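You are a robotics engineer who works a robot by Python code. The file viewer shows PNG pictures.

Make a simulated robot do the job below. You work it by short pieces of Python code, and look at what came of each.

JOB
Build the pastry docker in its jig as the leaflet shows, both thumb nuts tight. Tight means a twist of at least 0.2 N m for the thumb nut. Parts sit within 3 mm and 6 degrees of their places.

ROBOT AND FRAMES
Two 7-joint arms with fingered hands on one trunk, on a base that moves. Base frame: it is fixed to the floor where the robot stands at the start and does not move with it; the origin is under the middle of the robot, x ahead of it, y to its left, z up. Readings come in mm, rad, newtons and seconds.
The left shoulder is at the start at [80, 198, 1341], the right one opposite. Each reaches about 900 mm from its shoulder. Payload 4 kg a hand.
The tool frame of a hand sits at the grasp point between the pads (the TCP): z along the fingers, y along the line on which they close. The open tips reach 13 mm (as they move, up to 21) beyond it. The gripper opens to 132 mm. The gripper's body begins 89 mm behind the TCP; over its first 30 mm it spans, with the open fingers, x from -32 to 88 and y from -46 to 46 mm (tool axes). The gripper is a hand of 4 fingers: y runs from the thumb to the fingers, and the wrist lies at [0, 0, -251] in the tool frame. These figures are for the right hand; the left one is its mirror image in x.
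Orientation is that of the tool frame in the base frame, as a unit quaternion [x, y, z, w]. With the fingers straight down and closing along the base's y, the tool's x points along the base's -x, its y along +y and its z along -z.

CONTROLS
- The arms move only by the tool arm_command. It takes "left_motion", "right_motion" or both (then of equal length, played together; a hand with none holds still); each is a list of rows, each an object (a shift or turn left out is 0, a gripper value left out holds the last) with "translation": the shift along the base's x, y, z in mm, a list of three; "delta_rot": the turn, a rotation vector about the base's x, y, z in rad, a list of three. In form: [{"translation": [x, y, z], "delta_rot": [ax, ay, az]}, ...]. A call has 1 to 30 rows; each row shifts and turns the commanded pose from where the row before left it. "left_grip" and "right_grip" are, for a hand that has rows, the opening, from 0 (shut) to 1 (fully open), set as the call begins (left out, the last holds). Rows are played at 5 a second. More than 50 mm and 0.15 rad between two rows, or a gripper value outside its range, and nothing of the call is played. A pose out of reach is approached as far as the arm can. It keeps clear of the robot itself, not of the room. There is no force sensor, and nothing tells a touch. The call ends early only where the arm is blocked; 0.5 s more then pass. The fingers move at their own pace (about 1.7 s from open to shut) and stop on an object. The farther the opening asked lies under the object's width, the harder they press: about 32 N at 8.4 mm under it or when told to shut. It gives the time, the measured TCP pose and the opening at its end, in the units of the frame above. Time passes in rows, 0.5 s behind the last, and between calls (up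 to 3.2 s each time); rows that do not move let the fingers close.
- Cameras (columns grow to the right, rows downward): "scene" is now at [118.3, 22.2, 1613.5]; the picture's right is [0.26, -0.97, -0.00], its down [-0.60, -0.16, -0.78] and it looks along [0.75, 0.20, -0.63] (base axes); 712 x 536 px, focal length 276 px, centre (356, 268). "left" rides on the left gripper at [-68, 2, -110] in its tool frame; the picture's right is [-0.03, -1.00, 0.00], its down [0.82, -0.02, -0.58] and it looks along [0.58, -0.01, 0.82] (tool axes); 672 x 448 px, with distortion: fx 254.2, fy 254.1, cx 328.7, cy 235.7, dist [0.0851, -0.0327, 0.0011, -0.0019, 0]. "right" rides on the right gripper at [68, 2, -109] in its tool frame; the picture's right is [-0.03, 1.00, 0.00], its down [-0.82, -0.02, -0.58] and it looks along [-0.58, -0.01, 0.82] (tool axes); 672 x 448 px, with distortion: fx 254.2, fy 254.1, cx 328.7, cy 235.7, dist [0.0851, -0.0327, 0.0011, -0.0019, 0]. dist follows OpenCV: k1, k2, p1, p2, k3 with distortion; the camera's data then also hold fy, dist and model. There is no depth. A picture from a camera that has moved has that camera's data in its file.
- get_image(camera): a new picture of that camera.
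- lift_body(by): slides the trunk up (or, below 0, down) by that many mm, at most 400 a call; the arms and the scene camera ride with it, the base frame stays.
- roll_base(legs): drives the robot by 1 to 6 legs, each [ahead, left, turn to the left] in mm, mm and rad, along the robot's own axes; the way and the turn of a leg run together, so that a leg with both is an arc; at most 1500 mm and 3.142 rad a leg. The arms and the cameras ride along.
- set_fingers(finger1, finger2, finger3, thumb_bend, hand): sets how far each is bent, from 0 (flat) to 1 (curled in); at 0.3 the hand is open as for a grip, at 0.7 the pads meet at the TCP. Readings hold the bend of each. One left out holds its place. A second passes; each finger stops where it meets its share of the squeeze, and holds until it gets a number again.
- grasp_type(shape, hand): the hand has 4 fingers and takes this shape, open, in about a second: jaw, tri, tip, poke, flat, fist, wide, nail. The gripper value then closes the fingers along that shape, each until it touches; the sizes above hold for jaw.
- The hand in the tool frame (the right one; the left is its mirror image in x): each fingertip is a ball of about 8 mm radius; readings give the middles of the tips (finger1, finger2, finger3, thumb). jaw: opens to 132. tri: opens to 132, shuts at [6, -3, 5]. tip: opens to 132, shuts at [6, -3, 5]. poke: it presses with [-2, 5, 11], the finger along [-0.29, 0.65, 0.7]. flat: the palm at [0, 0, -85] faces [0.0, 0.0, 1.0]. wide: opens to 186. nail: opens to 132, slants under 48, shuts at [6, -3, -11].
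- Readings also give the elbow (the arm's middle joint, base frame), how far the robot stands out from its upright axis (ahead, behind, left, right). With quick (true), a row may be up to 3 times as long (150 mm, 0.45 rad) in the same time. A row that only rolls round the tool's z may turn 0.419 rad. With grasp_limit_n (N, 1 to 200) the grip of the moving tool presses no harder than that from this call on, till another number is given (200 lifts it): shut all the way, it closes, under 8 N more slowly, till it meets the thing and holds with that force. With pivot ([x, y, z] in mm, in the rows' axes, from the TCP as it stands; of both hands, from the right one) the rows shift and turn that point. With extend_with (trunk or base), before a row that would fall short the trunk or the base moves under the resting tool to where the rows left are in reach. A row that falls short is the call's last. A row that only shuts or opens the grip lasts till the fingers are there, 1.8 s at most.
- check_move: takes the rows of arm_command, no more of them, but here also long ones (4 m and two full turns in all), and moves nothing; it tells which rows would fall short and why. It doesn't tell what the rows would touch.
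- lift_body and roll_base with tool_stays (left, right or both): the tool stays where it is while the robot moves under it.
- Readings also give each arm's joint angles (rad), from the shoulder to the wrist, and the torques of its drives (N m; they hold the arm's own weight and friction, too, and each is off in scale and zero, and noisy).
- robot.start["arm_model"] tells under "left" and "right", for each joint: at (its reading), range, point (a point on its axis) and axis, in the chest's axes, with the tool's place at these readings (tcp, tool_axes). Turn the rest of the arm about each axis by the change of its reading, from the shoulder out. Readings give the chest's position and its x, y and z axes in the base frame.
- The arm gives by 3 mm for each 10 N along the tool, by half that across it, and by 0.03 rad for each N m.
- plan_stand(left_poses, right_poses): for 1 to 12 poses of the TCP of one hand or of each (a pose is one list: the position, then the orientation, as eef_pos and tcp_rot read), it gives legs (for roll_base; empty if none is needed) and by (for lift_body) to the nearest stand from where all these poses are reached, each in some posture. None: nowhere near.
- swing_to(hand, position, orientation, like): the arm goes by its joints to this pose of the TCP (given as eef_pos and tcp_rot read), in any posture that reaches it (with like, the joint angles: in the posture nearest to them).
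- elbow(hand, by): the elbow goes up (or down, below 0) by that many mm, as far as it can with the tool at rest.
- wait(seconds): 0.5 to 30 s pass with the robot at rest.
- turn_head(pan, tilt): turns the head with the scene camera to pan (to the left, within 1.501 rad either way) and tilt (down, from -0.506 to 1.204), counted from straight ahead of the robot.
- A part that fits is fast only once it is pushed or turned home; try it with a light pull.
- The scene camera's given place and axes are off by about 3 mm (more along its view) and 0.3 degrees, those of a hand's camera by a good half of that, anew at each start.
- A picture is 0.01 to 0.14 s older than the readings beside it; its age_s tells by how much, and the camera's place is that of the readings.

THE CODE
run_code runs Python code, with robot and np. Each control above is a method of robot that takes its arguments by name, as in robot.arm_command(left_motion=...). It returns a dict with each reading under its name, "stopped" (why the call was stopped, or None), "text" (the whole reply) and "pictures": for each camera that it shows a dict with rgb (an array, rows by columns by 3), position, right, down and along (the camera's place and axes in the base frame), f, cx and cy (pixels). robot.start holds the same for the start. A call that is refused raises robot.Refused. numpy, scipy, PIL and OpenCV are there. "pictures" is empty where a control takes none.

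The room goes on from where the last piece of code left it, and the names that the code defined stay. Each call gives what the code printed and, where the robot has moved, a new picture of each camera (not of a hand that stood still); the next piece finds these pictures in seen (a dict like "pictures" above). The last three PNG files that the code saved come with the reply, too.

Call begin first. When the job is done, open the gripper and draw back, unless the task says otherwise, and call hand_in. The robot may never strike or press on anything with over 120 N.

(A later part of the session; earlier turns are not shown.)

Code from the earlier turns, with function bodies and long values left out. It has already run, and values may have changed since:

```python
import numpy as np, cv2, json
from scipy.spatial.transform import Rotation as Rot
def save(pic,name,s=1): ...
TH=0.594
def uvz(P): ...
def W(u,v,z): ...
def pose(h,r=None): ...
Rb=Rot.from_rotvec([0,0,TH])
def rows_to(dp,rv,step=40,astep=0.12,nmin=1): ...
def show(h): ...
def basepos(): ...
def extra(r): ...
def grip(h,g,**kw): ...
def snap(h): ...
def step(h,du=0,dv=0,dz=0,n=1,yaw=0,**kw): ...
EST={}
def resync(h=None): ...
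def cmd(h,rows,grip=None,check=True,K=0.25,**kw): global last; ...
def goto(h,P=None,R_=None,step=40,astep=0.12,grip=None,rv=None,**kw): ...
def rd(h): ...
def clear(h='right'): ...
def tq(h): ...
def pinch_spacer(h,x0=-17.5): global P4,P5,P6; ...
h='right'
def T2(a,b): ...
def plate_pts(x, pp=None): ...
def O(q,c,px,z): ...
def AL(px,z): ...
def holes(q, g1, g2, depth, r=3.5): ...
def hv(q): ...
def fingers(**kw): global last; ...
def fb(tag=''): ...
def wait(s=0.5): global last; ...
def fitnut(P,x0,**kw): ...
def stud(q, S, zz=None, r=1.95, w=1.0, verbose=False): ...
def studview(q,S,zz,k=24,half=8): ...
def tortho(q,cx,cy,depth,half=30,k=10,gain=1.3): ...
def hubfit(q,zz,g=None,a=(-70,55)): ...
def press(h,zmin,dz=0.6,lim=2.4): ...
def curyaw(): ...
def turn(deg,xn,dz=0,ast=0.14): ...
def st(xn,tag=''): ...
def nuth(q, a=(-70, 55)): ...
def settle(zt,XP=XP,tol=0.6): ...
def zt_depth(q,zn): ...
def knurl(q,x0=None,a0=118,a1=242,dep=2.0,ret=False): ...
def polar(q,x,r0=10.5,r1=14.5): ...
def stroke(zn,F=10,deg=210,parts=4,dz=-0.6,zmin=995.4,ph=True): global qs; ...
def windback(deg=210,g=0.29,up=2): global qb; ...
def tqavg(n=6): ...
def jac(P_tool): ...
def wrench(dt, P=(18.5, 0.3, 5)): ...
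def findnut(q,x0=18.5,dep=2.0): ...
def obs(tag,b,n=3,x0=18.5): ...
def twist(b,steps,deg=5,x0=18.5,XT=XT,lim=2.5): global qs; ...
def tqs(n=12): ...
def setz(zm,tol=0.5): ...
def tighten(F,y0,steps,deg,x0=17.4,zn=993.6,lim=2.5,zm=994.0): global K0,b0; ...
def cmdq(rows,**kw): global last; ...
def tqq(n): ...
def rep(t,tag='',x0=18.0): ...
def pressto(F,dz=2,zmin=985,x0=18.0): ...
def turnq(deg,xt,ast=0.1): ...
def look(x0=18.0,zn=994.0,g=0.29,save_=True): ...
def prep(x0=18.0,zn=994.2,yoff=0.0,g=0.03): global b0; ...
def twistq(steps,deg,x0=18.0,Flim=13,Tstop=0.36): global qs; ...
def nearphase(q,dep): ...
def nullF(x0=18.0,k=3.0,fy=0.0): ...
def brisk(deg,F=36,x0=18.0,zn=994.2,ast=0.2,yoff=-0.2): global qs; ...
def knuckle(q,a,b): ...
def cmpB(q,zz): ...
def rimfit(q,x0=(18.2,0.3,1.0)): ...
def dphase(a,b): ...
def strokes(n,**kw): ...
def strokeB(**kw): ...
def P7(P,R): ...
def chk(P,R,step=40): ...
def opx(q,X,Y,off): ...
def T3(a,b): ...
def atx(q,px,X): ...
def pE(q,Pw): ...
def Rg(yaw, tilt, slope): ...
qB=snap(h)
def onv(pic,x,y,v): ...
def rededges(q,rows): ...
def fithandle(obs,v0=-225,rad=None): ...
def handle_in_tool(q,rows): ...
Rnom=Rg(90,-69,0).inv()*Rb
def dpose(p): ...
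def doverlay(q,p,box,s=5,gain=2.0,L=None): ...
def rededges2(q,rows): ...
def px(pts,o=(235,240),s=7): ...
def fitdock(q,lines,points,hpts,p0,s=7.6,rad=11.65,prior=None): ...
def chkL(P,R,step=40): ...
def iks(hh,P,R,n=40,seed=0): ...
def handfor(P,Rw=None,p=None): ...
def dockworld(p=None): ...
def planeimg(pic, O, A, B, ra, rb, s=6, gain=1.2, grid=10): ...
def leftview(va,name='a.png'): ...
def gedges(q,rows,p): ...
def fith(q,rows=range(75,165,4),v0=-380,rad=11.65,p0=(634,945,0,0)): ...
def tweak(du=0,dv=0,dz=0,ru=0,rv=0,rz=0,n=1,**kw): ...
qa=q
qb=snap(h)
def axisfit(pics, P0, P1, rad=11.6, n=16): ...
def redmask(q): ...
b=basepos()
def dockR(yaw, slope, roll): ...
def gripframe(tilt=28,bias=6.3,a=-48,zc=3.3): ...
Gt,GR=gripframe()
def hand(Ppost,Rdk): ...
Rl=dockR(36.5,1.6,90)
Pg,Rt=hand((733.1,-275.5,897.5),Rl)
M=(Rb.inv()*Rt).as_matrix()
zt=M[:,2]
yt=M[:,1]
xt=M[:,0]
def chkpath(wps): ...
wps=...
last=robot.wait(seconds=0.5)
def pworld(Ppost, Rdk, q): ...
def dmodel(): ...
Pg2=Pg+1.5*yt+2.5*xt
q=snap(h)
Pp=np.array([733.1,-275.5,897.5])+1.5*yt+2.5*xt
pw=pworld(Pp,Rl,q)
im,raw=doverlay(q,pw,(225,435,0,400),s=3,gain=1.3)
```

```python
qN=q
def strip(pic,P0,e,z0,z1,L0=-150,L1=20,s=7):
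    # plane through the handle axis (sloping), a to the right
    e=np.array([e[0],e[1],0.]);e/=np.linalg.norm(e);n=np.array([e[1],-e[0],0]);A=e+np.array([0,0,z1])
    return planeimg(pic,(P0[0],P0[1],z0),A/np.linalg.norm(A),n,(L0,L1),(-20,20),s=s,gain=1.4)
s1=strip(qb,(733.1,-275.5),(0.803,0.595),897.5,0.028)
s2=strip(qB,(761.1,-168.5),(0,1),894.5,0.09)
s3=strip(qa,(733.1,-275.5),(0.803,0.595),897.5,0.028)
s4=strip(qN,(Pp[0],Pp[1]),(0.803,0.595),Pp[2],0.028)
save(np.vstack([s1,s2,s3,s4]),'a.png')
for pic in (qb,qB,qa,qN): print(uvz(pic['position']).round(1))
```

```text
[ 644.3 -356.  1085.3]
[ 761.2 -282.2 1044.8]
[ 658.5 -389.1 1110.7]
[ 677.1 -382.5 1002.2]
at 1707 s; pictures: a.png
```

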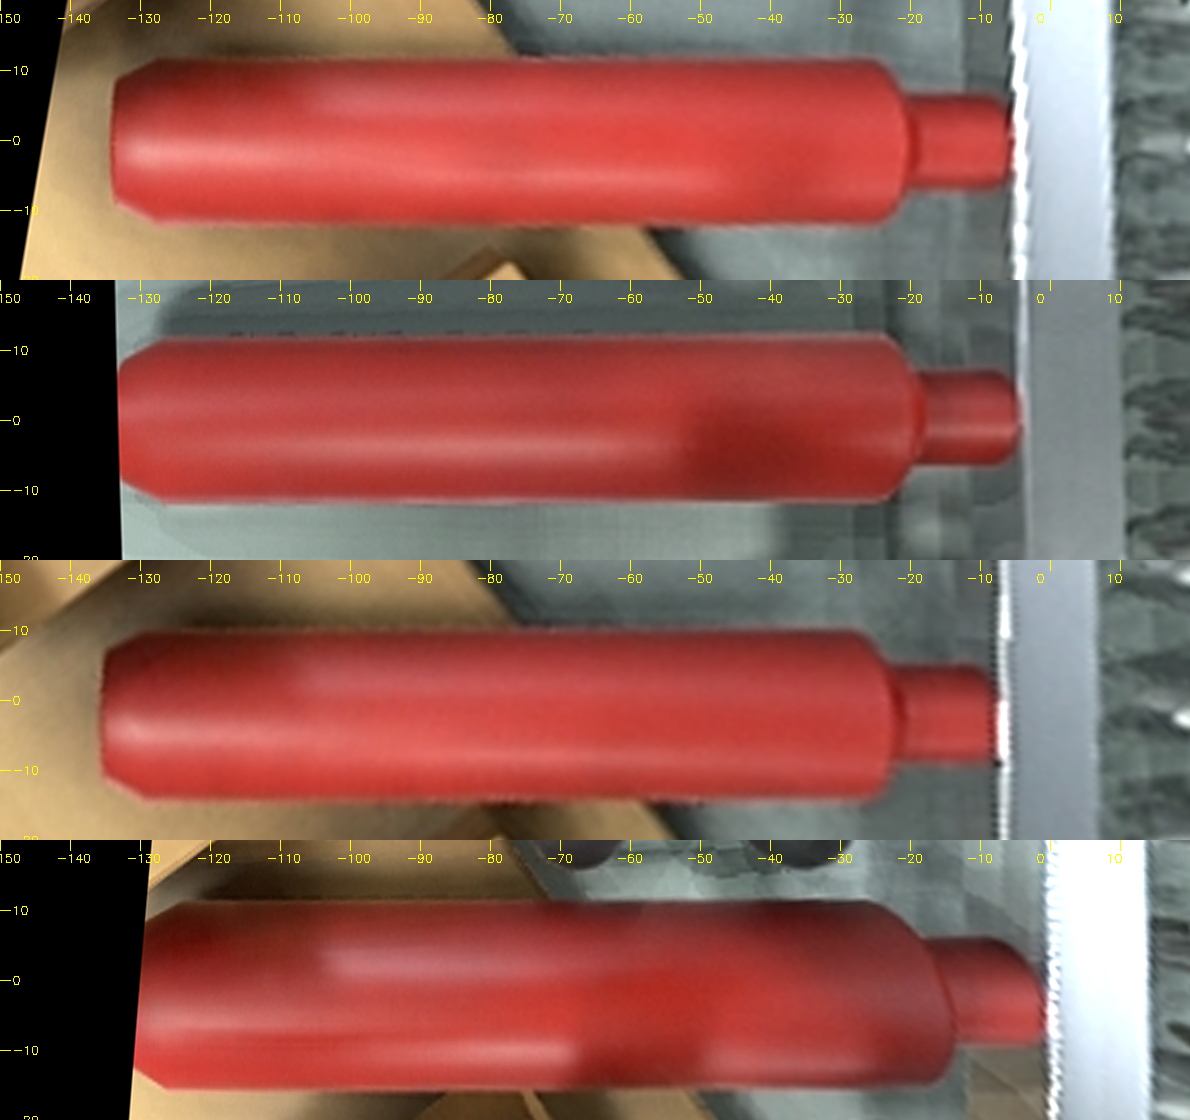

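```python
d=0.7*zt;step(h,d[0],d[1],d[2],K=0)
cmd(h,[{"translation":[0,0,0]}],0.0,check=False,K=0,grasp_limit_n=14);rd(h)
cmd(h,[{"translation":[0,0,0]}]*3,0.0,check=False,K=0,grasp_limit_n=30);rd(h)
qG=snap(h)
step(h,dz=4,n=2,K=0);step(h,dz=6,n=2,K=0);rd(h)
q1=snap(h)
last=robot.wait(seconds=5);rd(h)
q2=snap(h)
def trio(qs,name='b.png',s=2,gain=1.3): save(np.clip(np.hstack([x['rgb'][:420,235:425] for x in qs])*gain,0,255).astype(np.uint8),name,s)
trio([qN,qG,q1,q2])
```

```text
meas [ 693.2 -305.6  899.5] aim [ 693.  -305.4  899.4] tq [-1.2, 14.48, 9.61, 11.32, 0.34, 0.38, -0.01] w 19.7 tips [16.8, 4.3, 17.1, 5.3, -16.6, 5.2, -16.9, 4.6]
meas [ 693.1 -306.1  899.5] aim [ 693.  -305.4  899.4] tq [-1.99, 16.08, 10.43, 11.76, 0.6, 0.78, -0.17] w 20.3 tips [17.8, 4.1, 15.3, 3.5, -16.5, 3.8, -15.2, 4.2]
meas [ 691.4 -307.7  909.3] aim [ 693.  -305.4  909.4] tq [-1.62, 16.51, 11.23, 12.32, 1.03, 0.57, -0.14] w 20.3 tips [17.8, 4.1, 15.3, 3.5, -16.5, 3.8, -16.1, 3.5]
meas [ 691.8 -307.3  909.7] aim [ 693.  -305.4  909.4] tq [-0.84, 16.64, 10.79, 12.78, 1.01, 0.71, -0.17] w 20.2 tips [17.8, 4.1, 15.3, 3.5, -16.5, 3.8, -16.1, 3.5]
at 1717 s; pictures: scene, right, b.png
```

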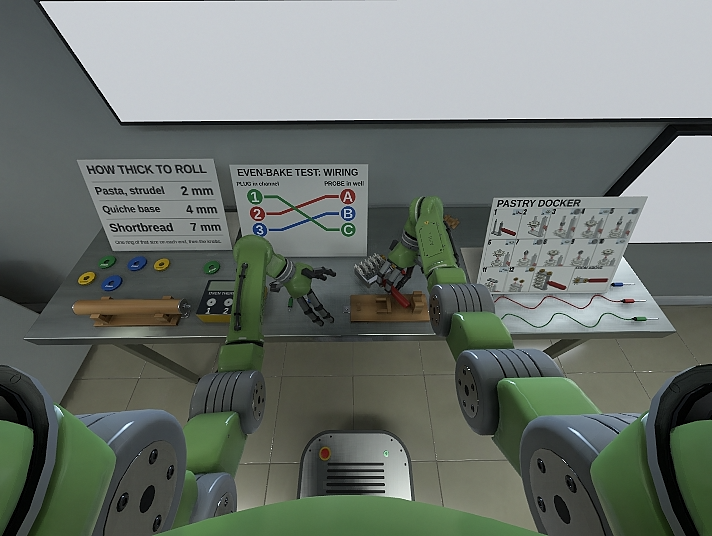

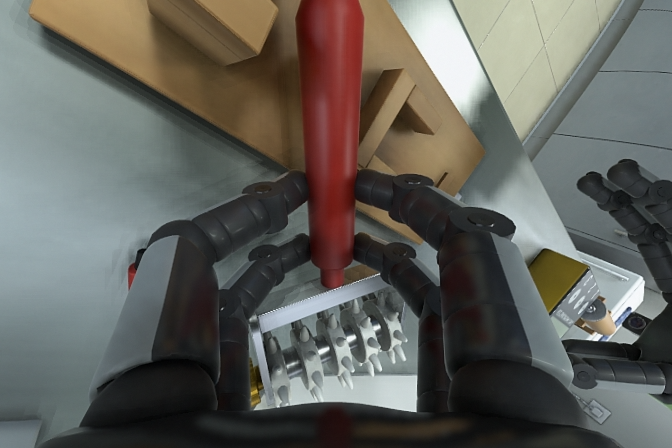

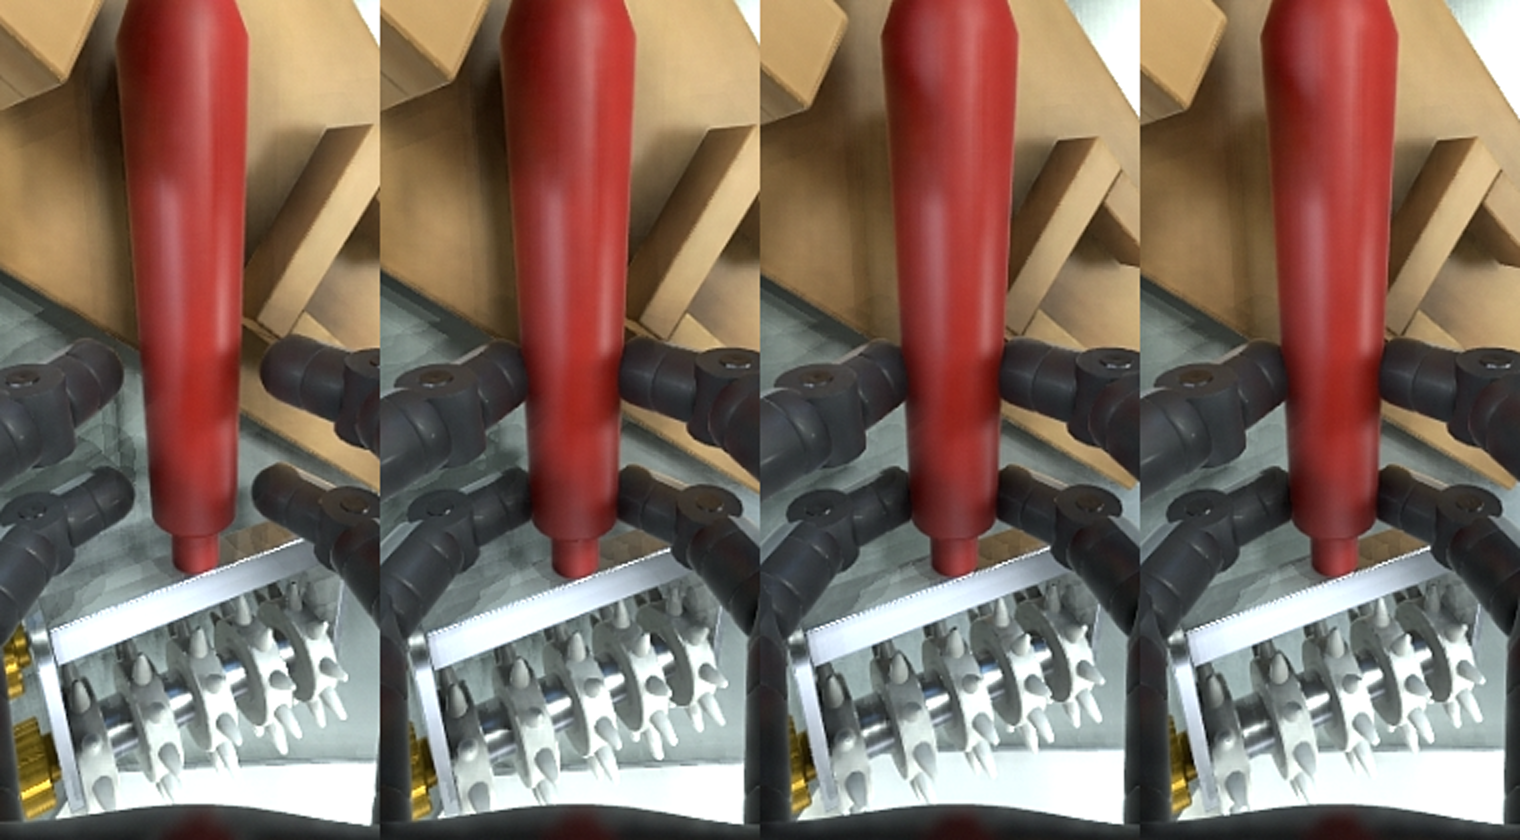

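```python
def neck(q):
    m=np.clip((redmask(q)-0.35)/0.3,0,1)
    r=m[250:300,329:339].sum(0).mean()+250
    c=(m[272:280,310:360]*np.arange(310,360)).sum()/m[272:280,310:360].sum()
    c2=(m[40:50,280:380]*np.arange(280,380)).sum()/m[40:50,280:380].sum()
    return np.round([r,c,c2],1)
print([neck(x) for x in (qN,qG,q1,q2)])
n0=neck(q2);qs=[q2]
resync(h)
for P,R_,stp in [(*hand((733,-275,955),Rl),12),(*hand((740,-262,960),dockR(90,0,45)),20),(*hand((735,-258,965),dockR(90,0,0)),20)]:
    goto(h,P,R_,step=stp,astep=0.07);q=snap(h);qs.append(q);print(neck(q));rd(h);clear()
    if abs(neck(q)[0]-n0[0])>3: print('moved');break
trio(qs)
```

```text
[array([285.5, 332.7, 324.1]), array([286.9, 332.6, 325.3]), array([285.4, 332.2, 330. ]), array([285.7, 332.2, 329.8])]
[285.5 332.2 329.7]
meas [ 694.4 -303.7  957.6] aim [ 695.3 -304.4  956.8] tq [-1.96, 16.12, 11.84, 12.81, 1.02, 0.71, -0.12] w 20.2 tips [17.8, 4.1, 15.3, 3.5, -16.5, 3.8, -16.1, 3.5]
pitch 5.4 leaflet gap 150 panel gap 233 wrist [ 779. -385. 1180.] elbow [ 472. -391. 1187.]
[281.9 333.4 326.3]
meas [ 739.8 -307.8  964. ] aim [ 739.2 -309.2  963.4] tq [-0.91, 13.04, 11.91, 14.4, -0.41, -0.64, 0.04] w 20.3 tips [15.5, 3.4, 16.6, 4.0, -16.5, 3.8, -15.8, 4.0]
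pitch 21.4 leaflet gap 271 panel gap 346 wrist [ 665. -280. 1203.] elbow [ 376. -354. 1125.]
moved
at 1723 s; pictures: scene, right, b.png
```

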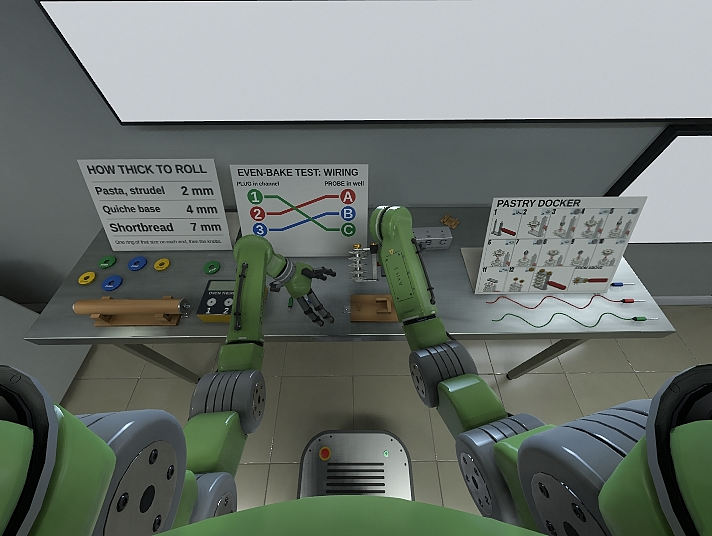

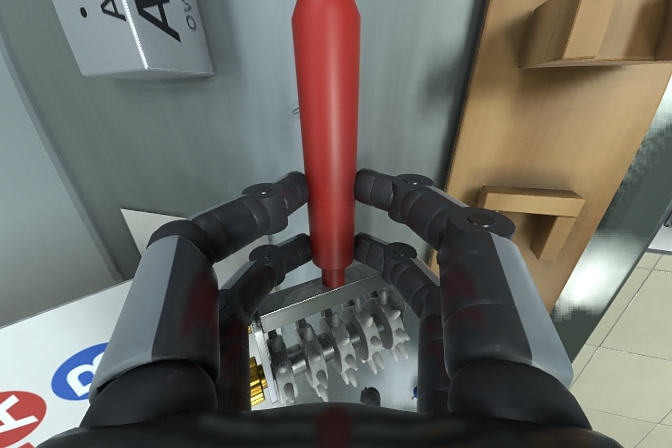

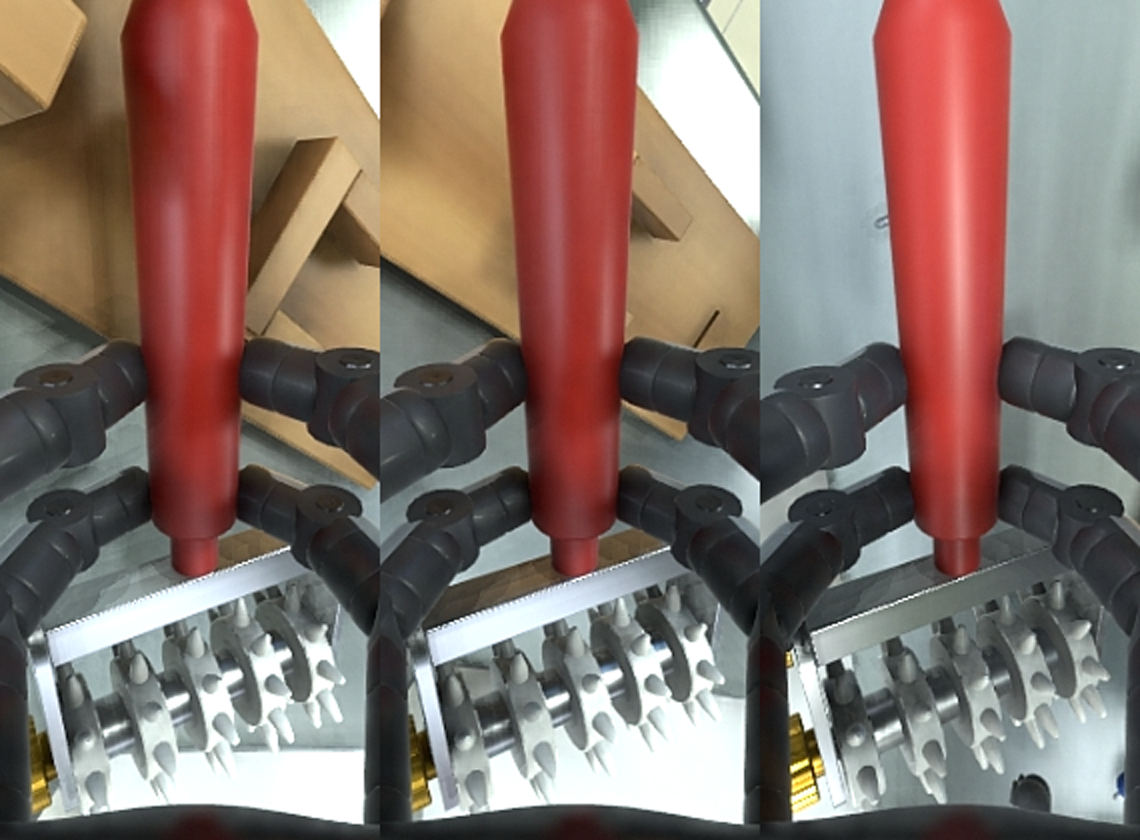

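```python
def neck(q):
    m=np.clip((redmask(q)-0.3)/0.25,0,1)
    r=m[274:300,329:340].max(1).sum()+274
    c=(m[272:280,310:360]*np.arange(310,360)).sum()/m[272:280,310:360].sum()
    c2=(m[100:110,280:380]*np.arange(280,380)).sum()/m[100:110,280:380].sum()
    return np.round([r,c,c2],1)
print([neck(x) for x in qs]);n0=neck(q2);qs=[qs[-1]]
for P,R_,stp in [(*hand((735,-258,965),dockR(90,0,0)),20),(*hand((635,-255,968),dockR(90,0,0)),14)]:
    goto(h,P,R_,step=stp,astep=0.07);q=snap(h);qs.append(q);print(neck(q));rd(h);clear()
    if abs(neck(q)[0]-n0[0])>3: print('moved');break
trio(qs)
qL=leftview(-205)
```

```text
[array([288.7, 332.4, 332. ]), array([288.7, 332.4, 328.8]), array([289.1, 333.4, 328. ])]
[288.9 334.7 326.7]
meas [ 731.3 -305.5  968.2] aim [ 731.9 -305.6  967. ] tq [-1.85, 7.99, 9.73, 17.35, -1.24, -1.47, 0.06] w 20.1 tips [17.0, 4.1, 16.7, 4.9, -14.7, 3.8, -15.8, 4.0]
pitch 11.1 leaflet gap 347 panel gap 516 wrist [ 510. -279. 1085.] elbow [ 225. -393. 1062.]
[289.7 334.8 326.6]
meas [ 632.8 -303.3  969.8] aim [ 632.3 -302.8  969.6] tq [-0.93, 3.51, 7.58, 15.37, -1.53, -1.45, 0.04] w 20.3 tips [17.0, 4.1, 16.7, 4.9, -14.7, 3.8, -15.8, 4.0]
pitch 9.6 leaflet gap 418 panel gap 612 wrist [ 411. -277. 1087.] elbow [ 150. -439. 1072.]
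at 1728 s; pictures: scene, right, b.png, a.png
```

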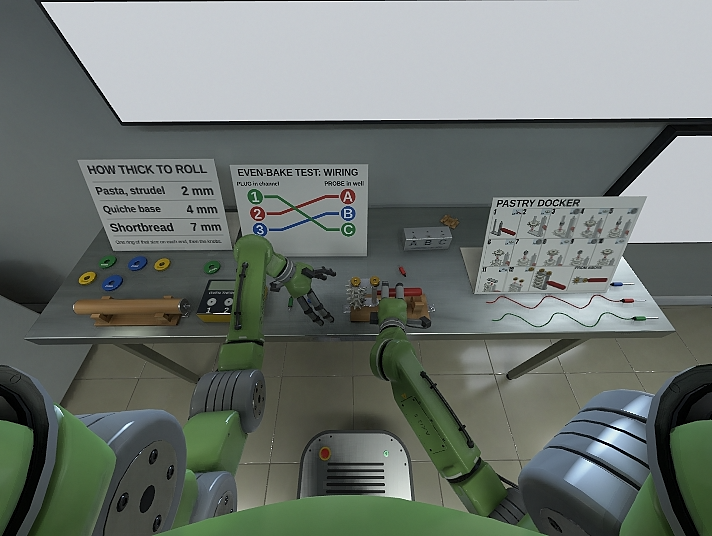

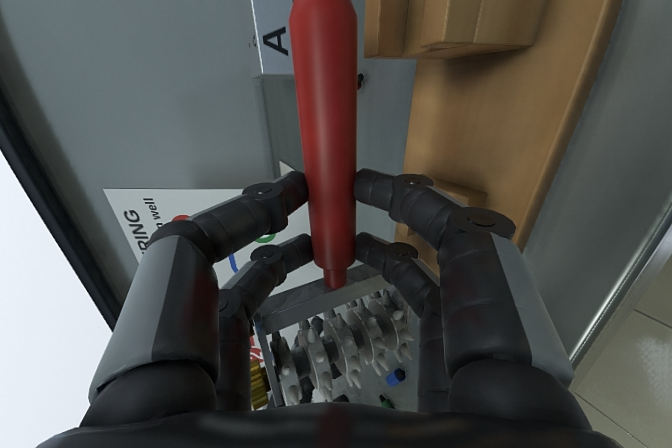

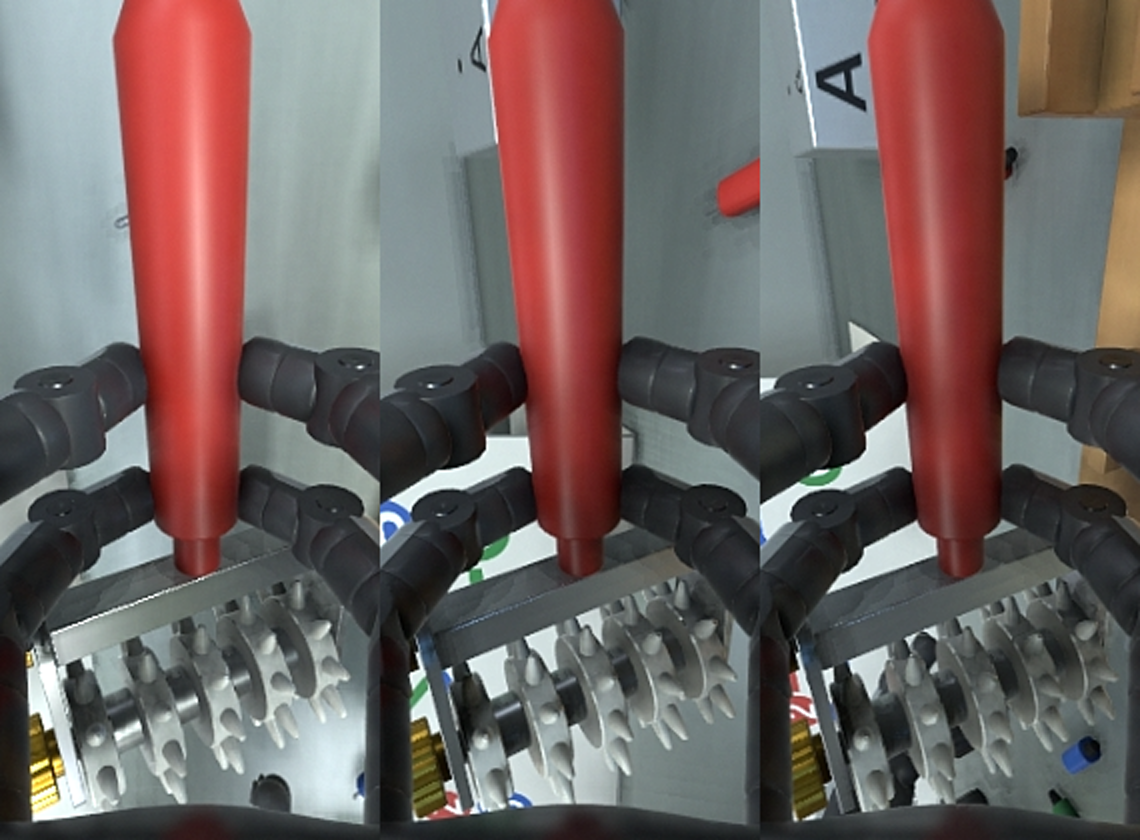

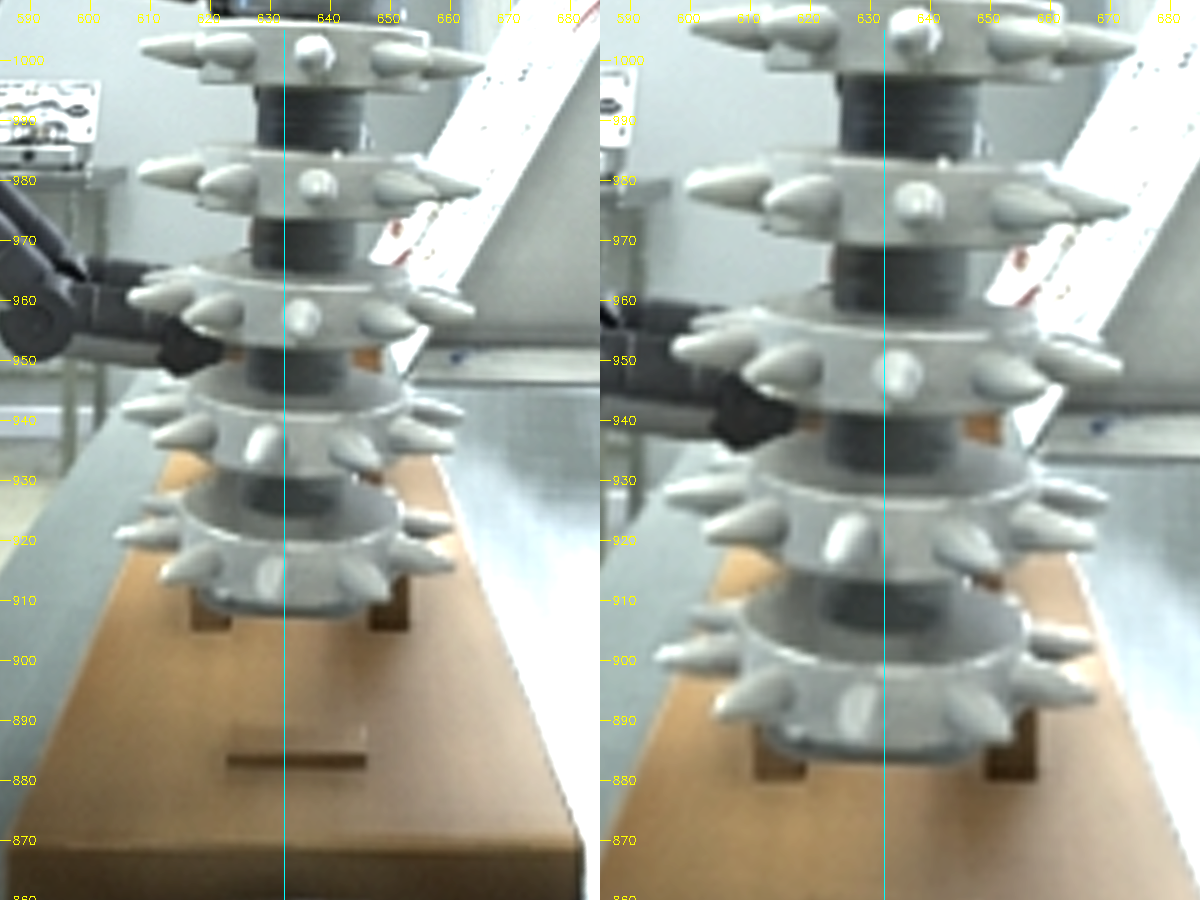

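```python
tweak(ru=2.6,rv=-3.1,du=-0.3,dz=-4,n=3);rd(h)
tweak(dz=-12,n=3);rd(h)
q=snap(h);print(neck(q))
def leftview(va,name='a.png',cu=634.3):
    qL=snap('left')
    o1=planeimg(qL,(0,va,0),(1,0,0),(0,0,1),(585,685),(860,1020),s=6)
    o2=planeimg(qL,(0,-266,0),(1,0,0),(0,0,1),(585,685),(860,1020),s=6)
    for o in (o1,o2): cv2.line(o,(int((cu-585)*6),30),(int((cu-585)*6),1020),(0,255,255),1)
    save(np.hstack([o1,o2]),name);return qL
qL=leftview(-205)
pI=np.array([-47.6,1.7,-1.0,7.0,-5.2,-1.9])
im,raw=doverlay(q,pI,(225,485,0,410),s=3,gain=1.6);save(im,'b.png')
print(dockworld(pI));qH=q
```

```text
meas [ 631.  -302.5  965.5] aim [ 632.  -302.8  965.6] tq [-1.95, 3.44, 7.84, 17.17, -1.8, -1.46, 0.16] w 20.0 tips [17.0, 4.1, 16.7, 4.9, -14.7, 3.8, -15.8, 4.0]
meas [ 631.6 -302.1  953.9] aim [ 632.  -302.8  953.6] tq [-1.97, 3.4, 7.94, 16.78, -1.79, -1.42, 0.16] w 20.0 tips [17.0, 4.1, 16.7, 4.9, -14.7, 3.8, -15.8, 4.0]
[289.8 334.8 326.7]
(array([ 634.449, -254.602,  952.597]), array([-0.09 , -3.134,  0.133]))
at 1730 s; pictures: scene, right, a.png, b.png
```

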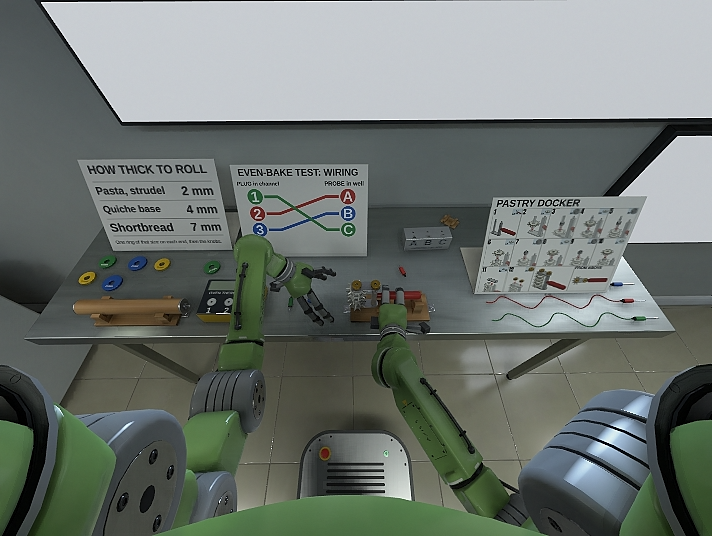

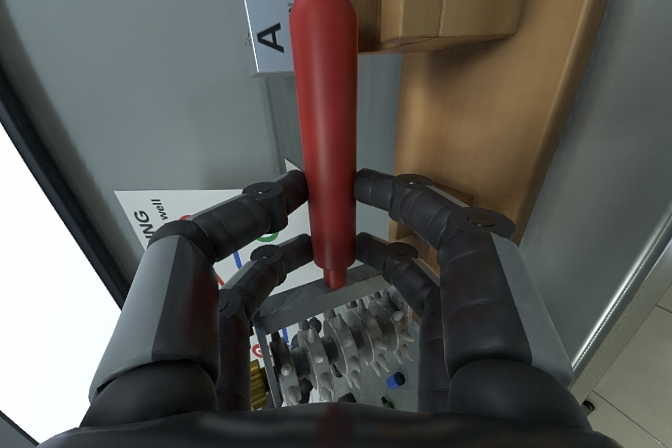

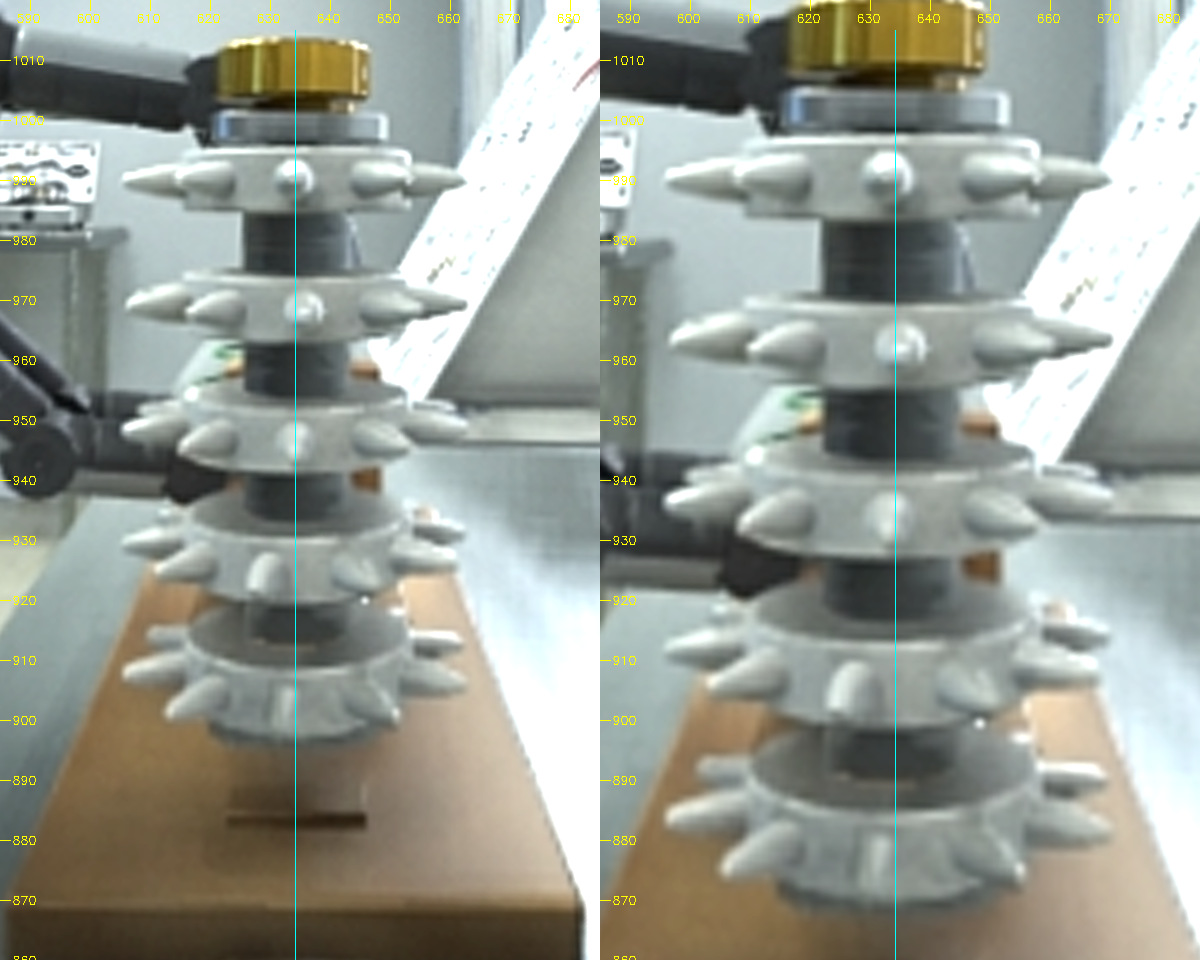

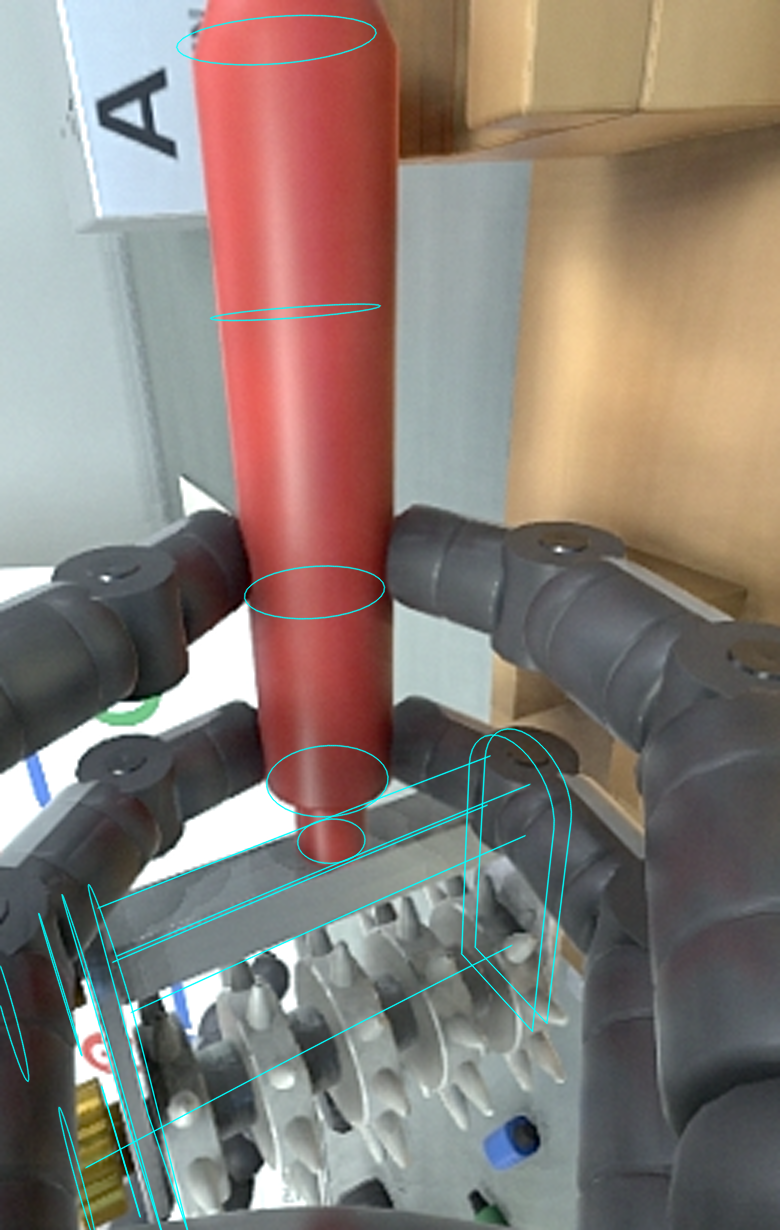

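```python
pI=np.array([-47.6,1.7,-1.0,10.0,-5.2,-0.85])
def dpt(Pm):
    t,Rr=dpose(pI);P,Rt_=pose(h);return uvz(P+Rt_.apply(t+Rr.apply(Pm))).round(1)
print(dpt([0,-125,0]),dpt([0,0,0]),dpt([0,50,0]),dpt([0,0,-50]))
def wt(): return np.array(last['right_joint torques'][4:])
ref=wt()
def guarded(n,lim=0.28,**kw):
    global ref
    for i in range(n):
        tweak(**kw);d=wt()-ref;print(uvz(pose(h)[0]).round(1),d.round(2),last['right_joint torques'][:4],last['right_grip_width'])
        if np.abs(d).max()>lim: print('touch');return False
        ref=0.7*ref+0.3*wt()
    return True
guarded(5,dz=-2.1)
q=snap(h);print(neck(q));trio([qH,q])
```

```text
[ 634.  -379.6  951. ] [ 634.4 -254.6  952.6] [ 634.6 -204.6  953.2] [ 639.8 -254.   902.9]
[ 632.7 -301.7  952. ] [-0.05  0.07 -0.03] [-1.79, 2.31, 7.67, 17.75] 20.0
[ 632.  -302.6  949.5] [0.06 0.03 0.11] [-1.49, 3.24, 7.56, 16.35] 20.0
[ 631.6 -303.   947.2] [ 0.03  0.04 -0.01] [-1.91, 4.09, 7.88, 16.45] 20.0
[ 632.1 -303.3  945.9] [0.08 0.17 0.02] [-1.98, 2.79, 7.7, 16.75] 20.0
[ 632.5 -302.9  942.3] [ 0.02  0.09 -0.06] [-1.96, 2.66, 7.75, 16.79] 20.0
[289.6 334.8 326.6]
at 1733 s; pictures: scene, right, b.png
```

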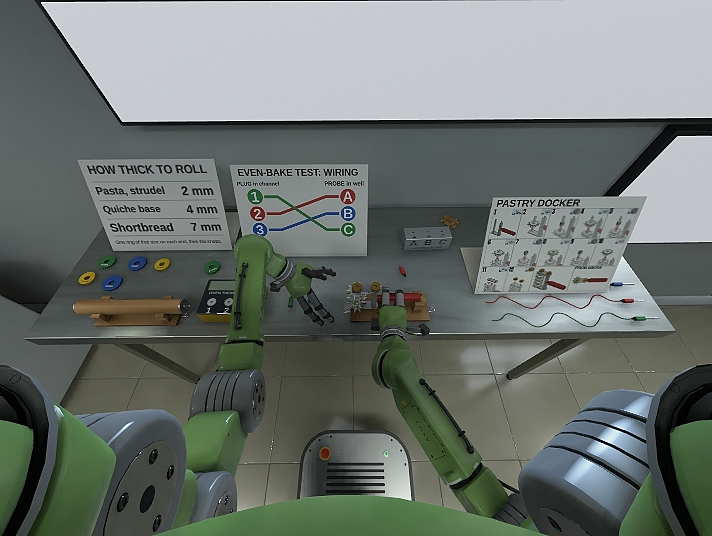

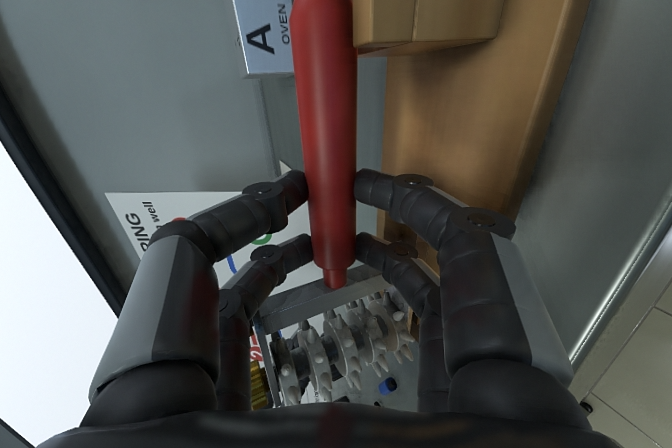

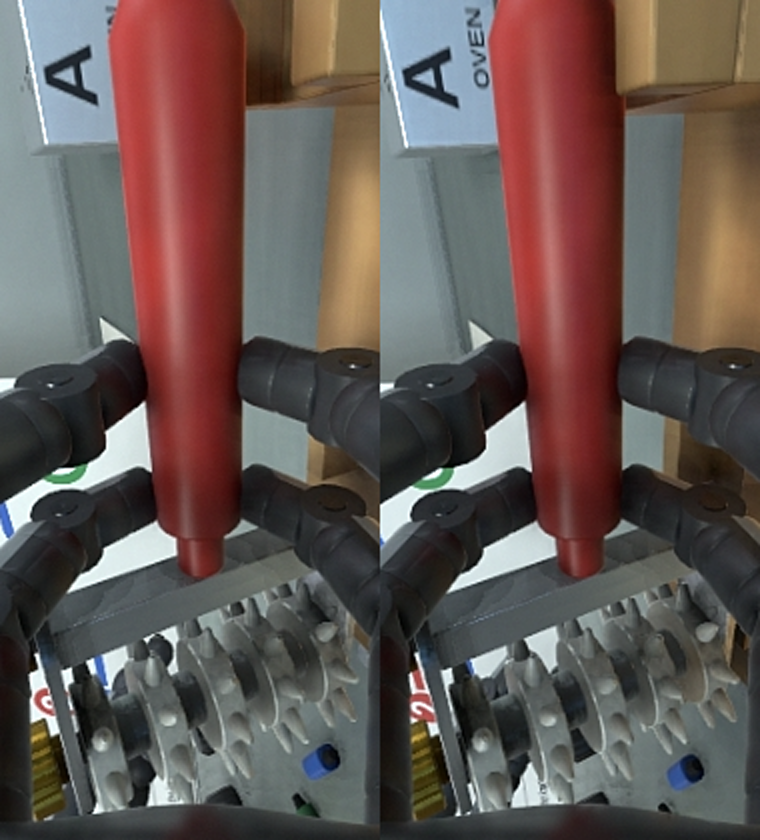

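```python
pI[3]=4.0
ok=guarded(8,dv=-3.0)
q=snap(h);print(neck(q));trio([qH,q]);print(dpt([0,0,0]),dpt([0,0,-50]))
qL=leftview(-229)
```

```text
[ 631.1 -306.   942.4] [0.01 0.03 0.03] [-1.04, 3.46, 7.73, 16.91] 20.0
[ 632.9 -309.3  943.4] [ 0.21 -0.11 -0.09] [-1.41, 3.09, 7.89, 17.03] 20.0
[ 630.3 -312.   943.2] [0.06 0.12 0.02] [-1.77, 3.02, 7.55, 15.82] 20.0
[ 630.8 -316.1  943.3] [ 0.15 -0.08 -0.09] [-1.29, 3.33, 7.84, 16.08] 20.0
[ 630.9 -317.4  942.9] [ 0.08  0.22 -0.08] [-1.85, 2.92, 7.02, 16.08] 20.0
[ 631.5 -320.8  942.9] [ 0.05 -0.07  0.07] [-1.33, 2.83, 7.24, 15.9] 20.0
[ 631.4 -324.8  944.1] [0.08 0.03 0.13] [-1.43, 3.12, 7.73, 16.63] 20.0
[ 630.4 -325.6  943.4] [ 0.11 -0.09 -0.04] [-1.76, 2.86, 7.92, 17.1] 20.0
[290.9 334.8 326.2]
[ 633.4 -278.1  942.1] [ 633.5 -277.2  892.2]
at 1738 s; pictures: scene, right, b.png, a.png
```

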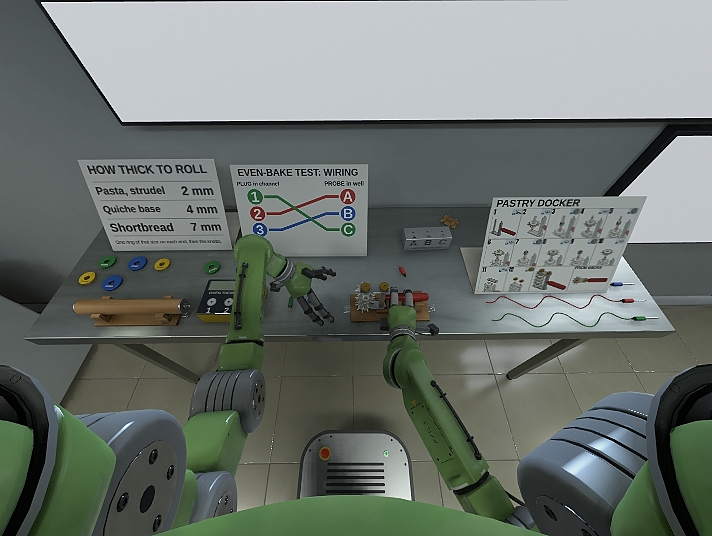

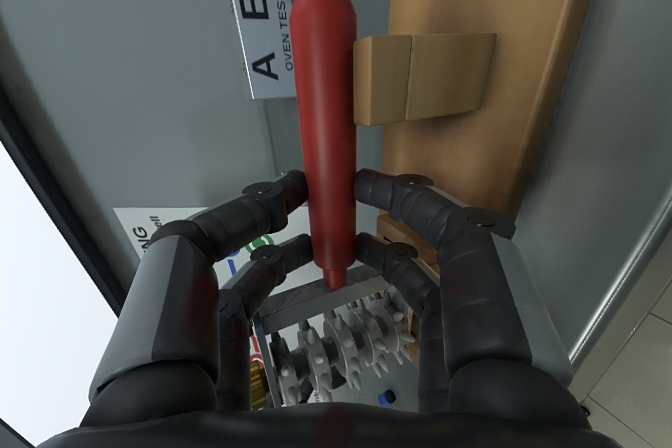

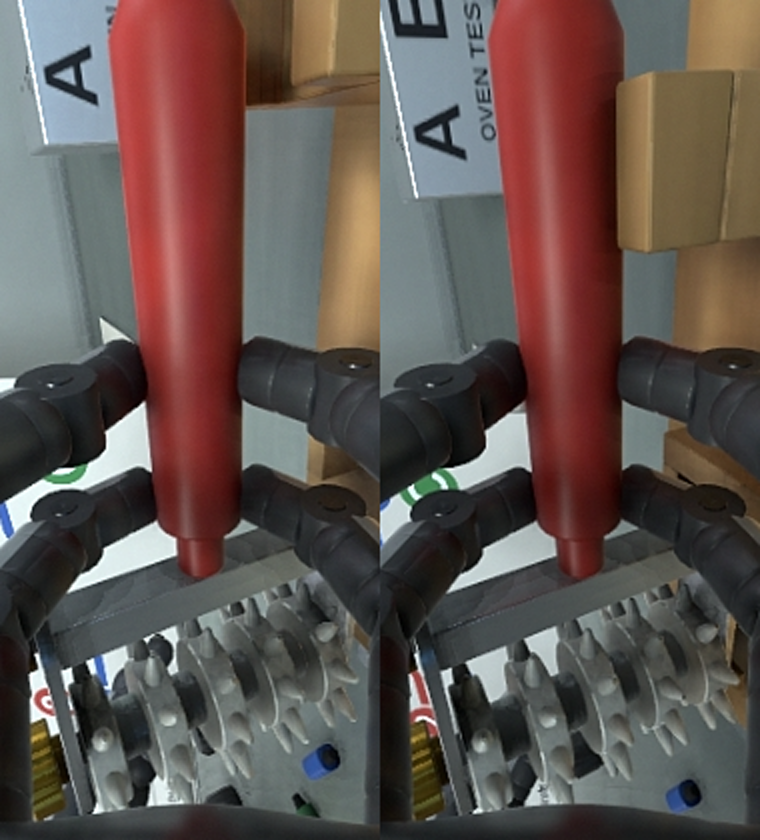

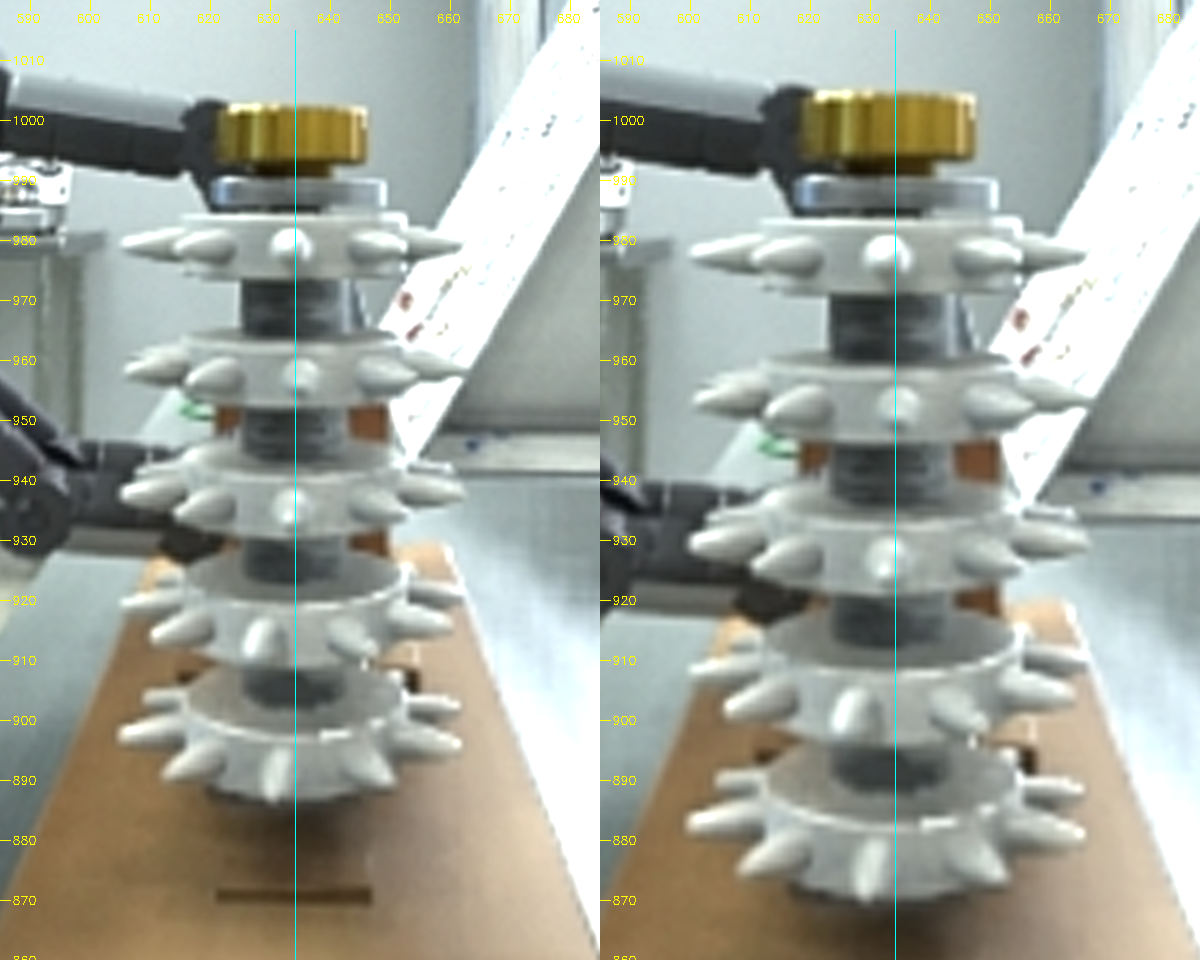

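```python
tweak(du=0.5,dz=-1.5);ref=0.5*ref+0.5*wt();print(wt())
ok=guarded(8,dv=-1.2,lim=0.35)
q=snap(h);print(neck(q));trio([qH,q]);print(dpt([0,0,0]),dpt([0,0,-50]),uvz(EST[h][0]))
```

```text
[-1.36 -1.4   0.22]
[ 632.3 -327.6  943.2] [ 0.08 -0.08 -0.1 ] [-0.93, 3.0, 7.71, 17.0] 20.0
[ 630.3 -328.3  942.4] [-0.04  0.03  0.06] [-1.2, 2.63, 7.51, 17.14] 20.0
[ 631.5 -329.5  940.5] [ 0.06  0.03 -0.06] [-1.35, 2.48, 7.69, 16.99] 20.0
[ 631.6 -329.9  940.7] [-0.39  0.09 -0.17] [0.07, 1.96, 8.09, 17.1] 19.9
touch
[290.7 334.6 324.2]
[ 634.5 -282.3  939.4] [ 634.6 -281.4  889.5] [ 632.484 -331.613  941.605]
at 1741 s; pictures: scene, right, b.png
```

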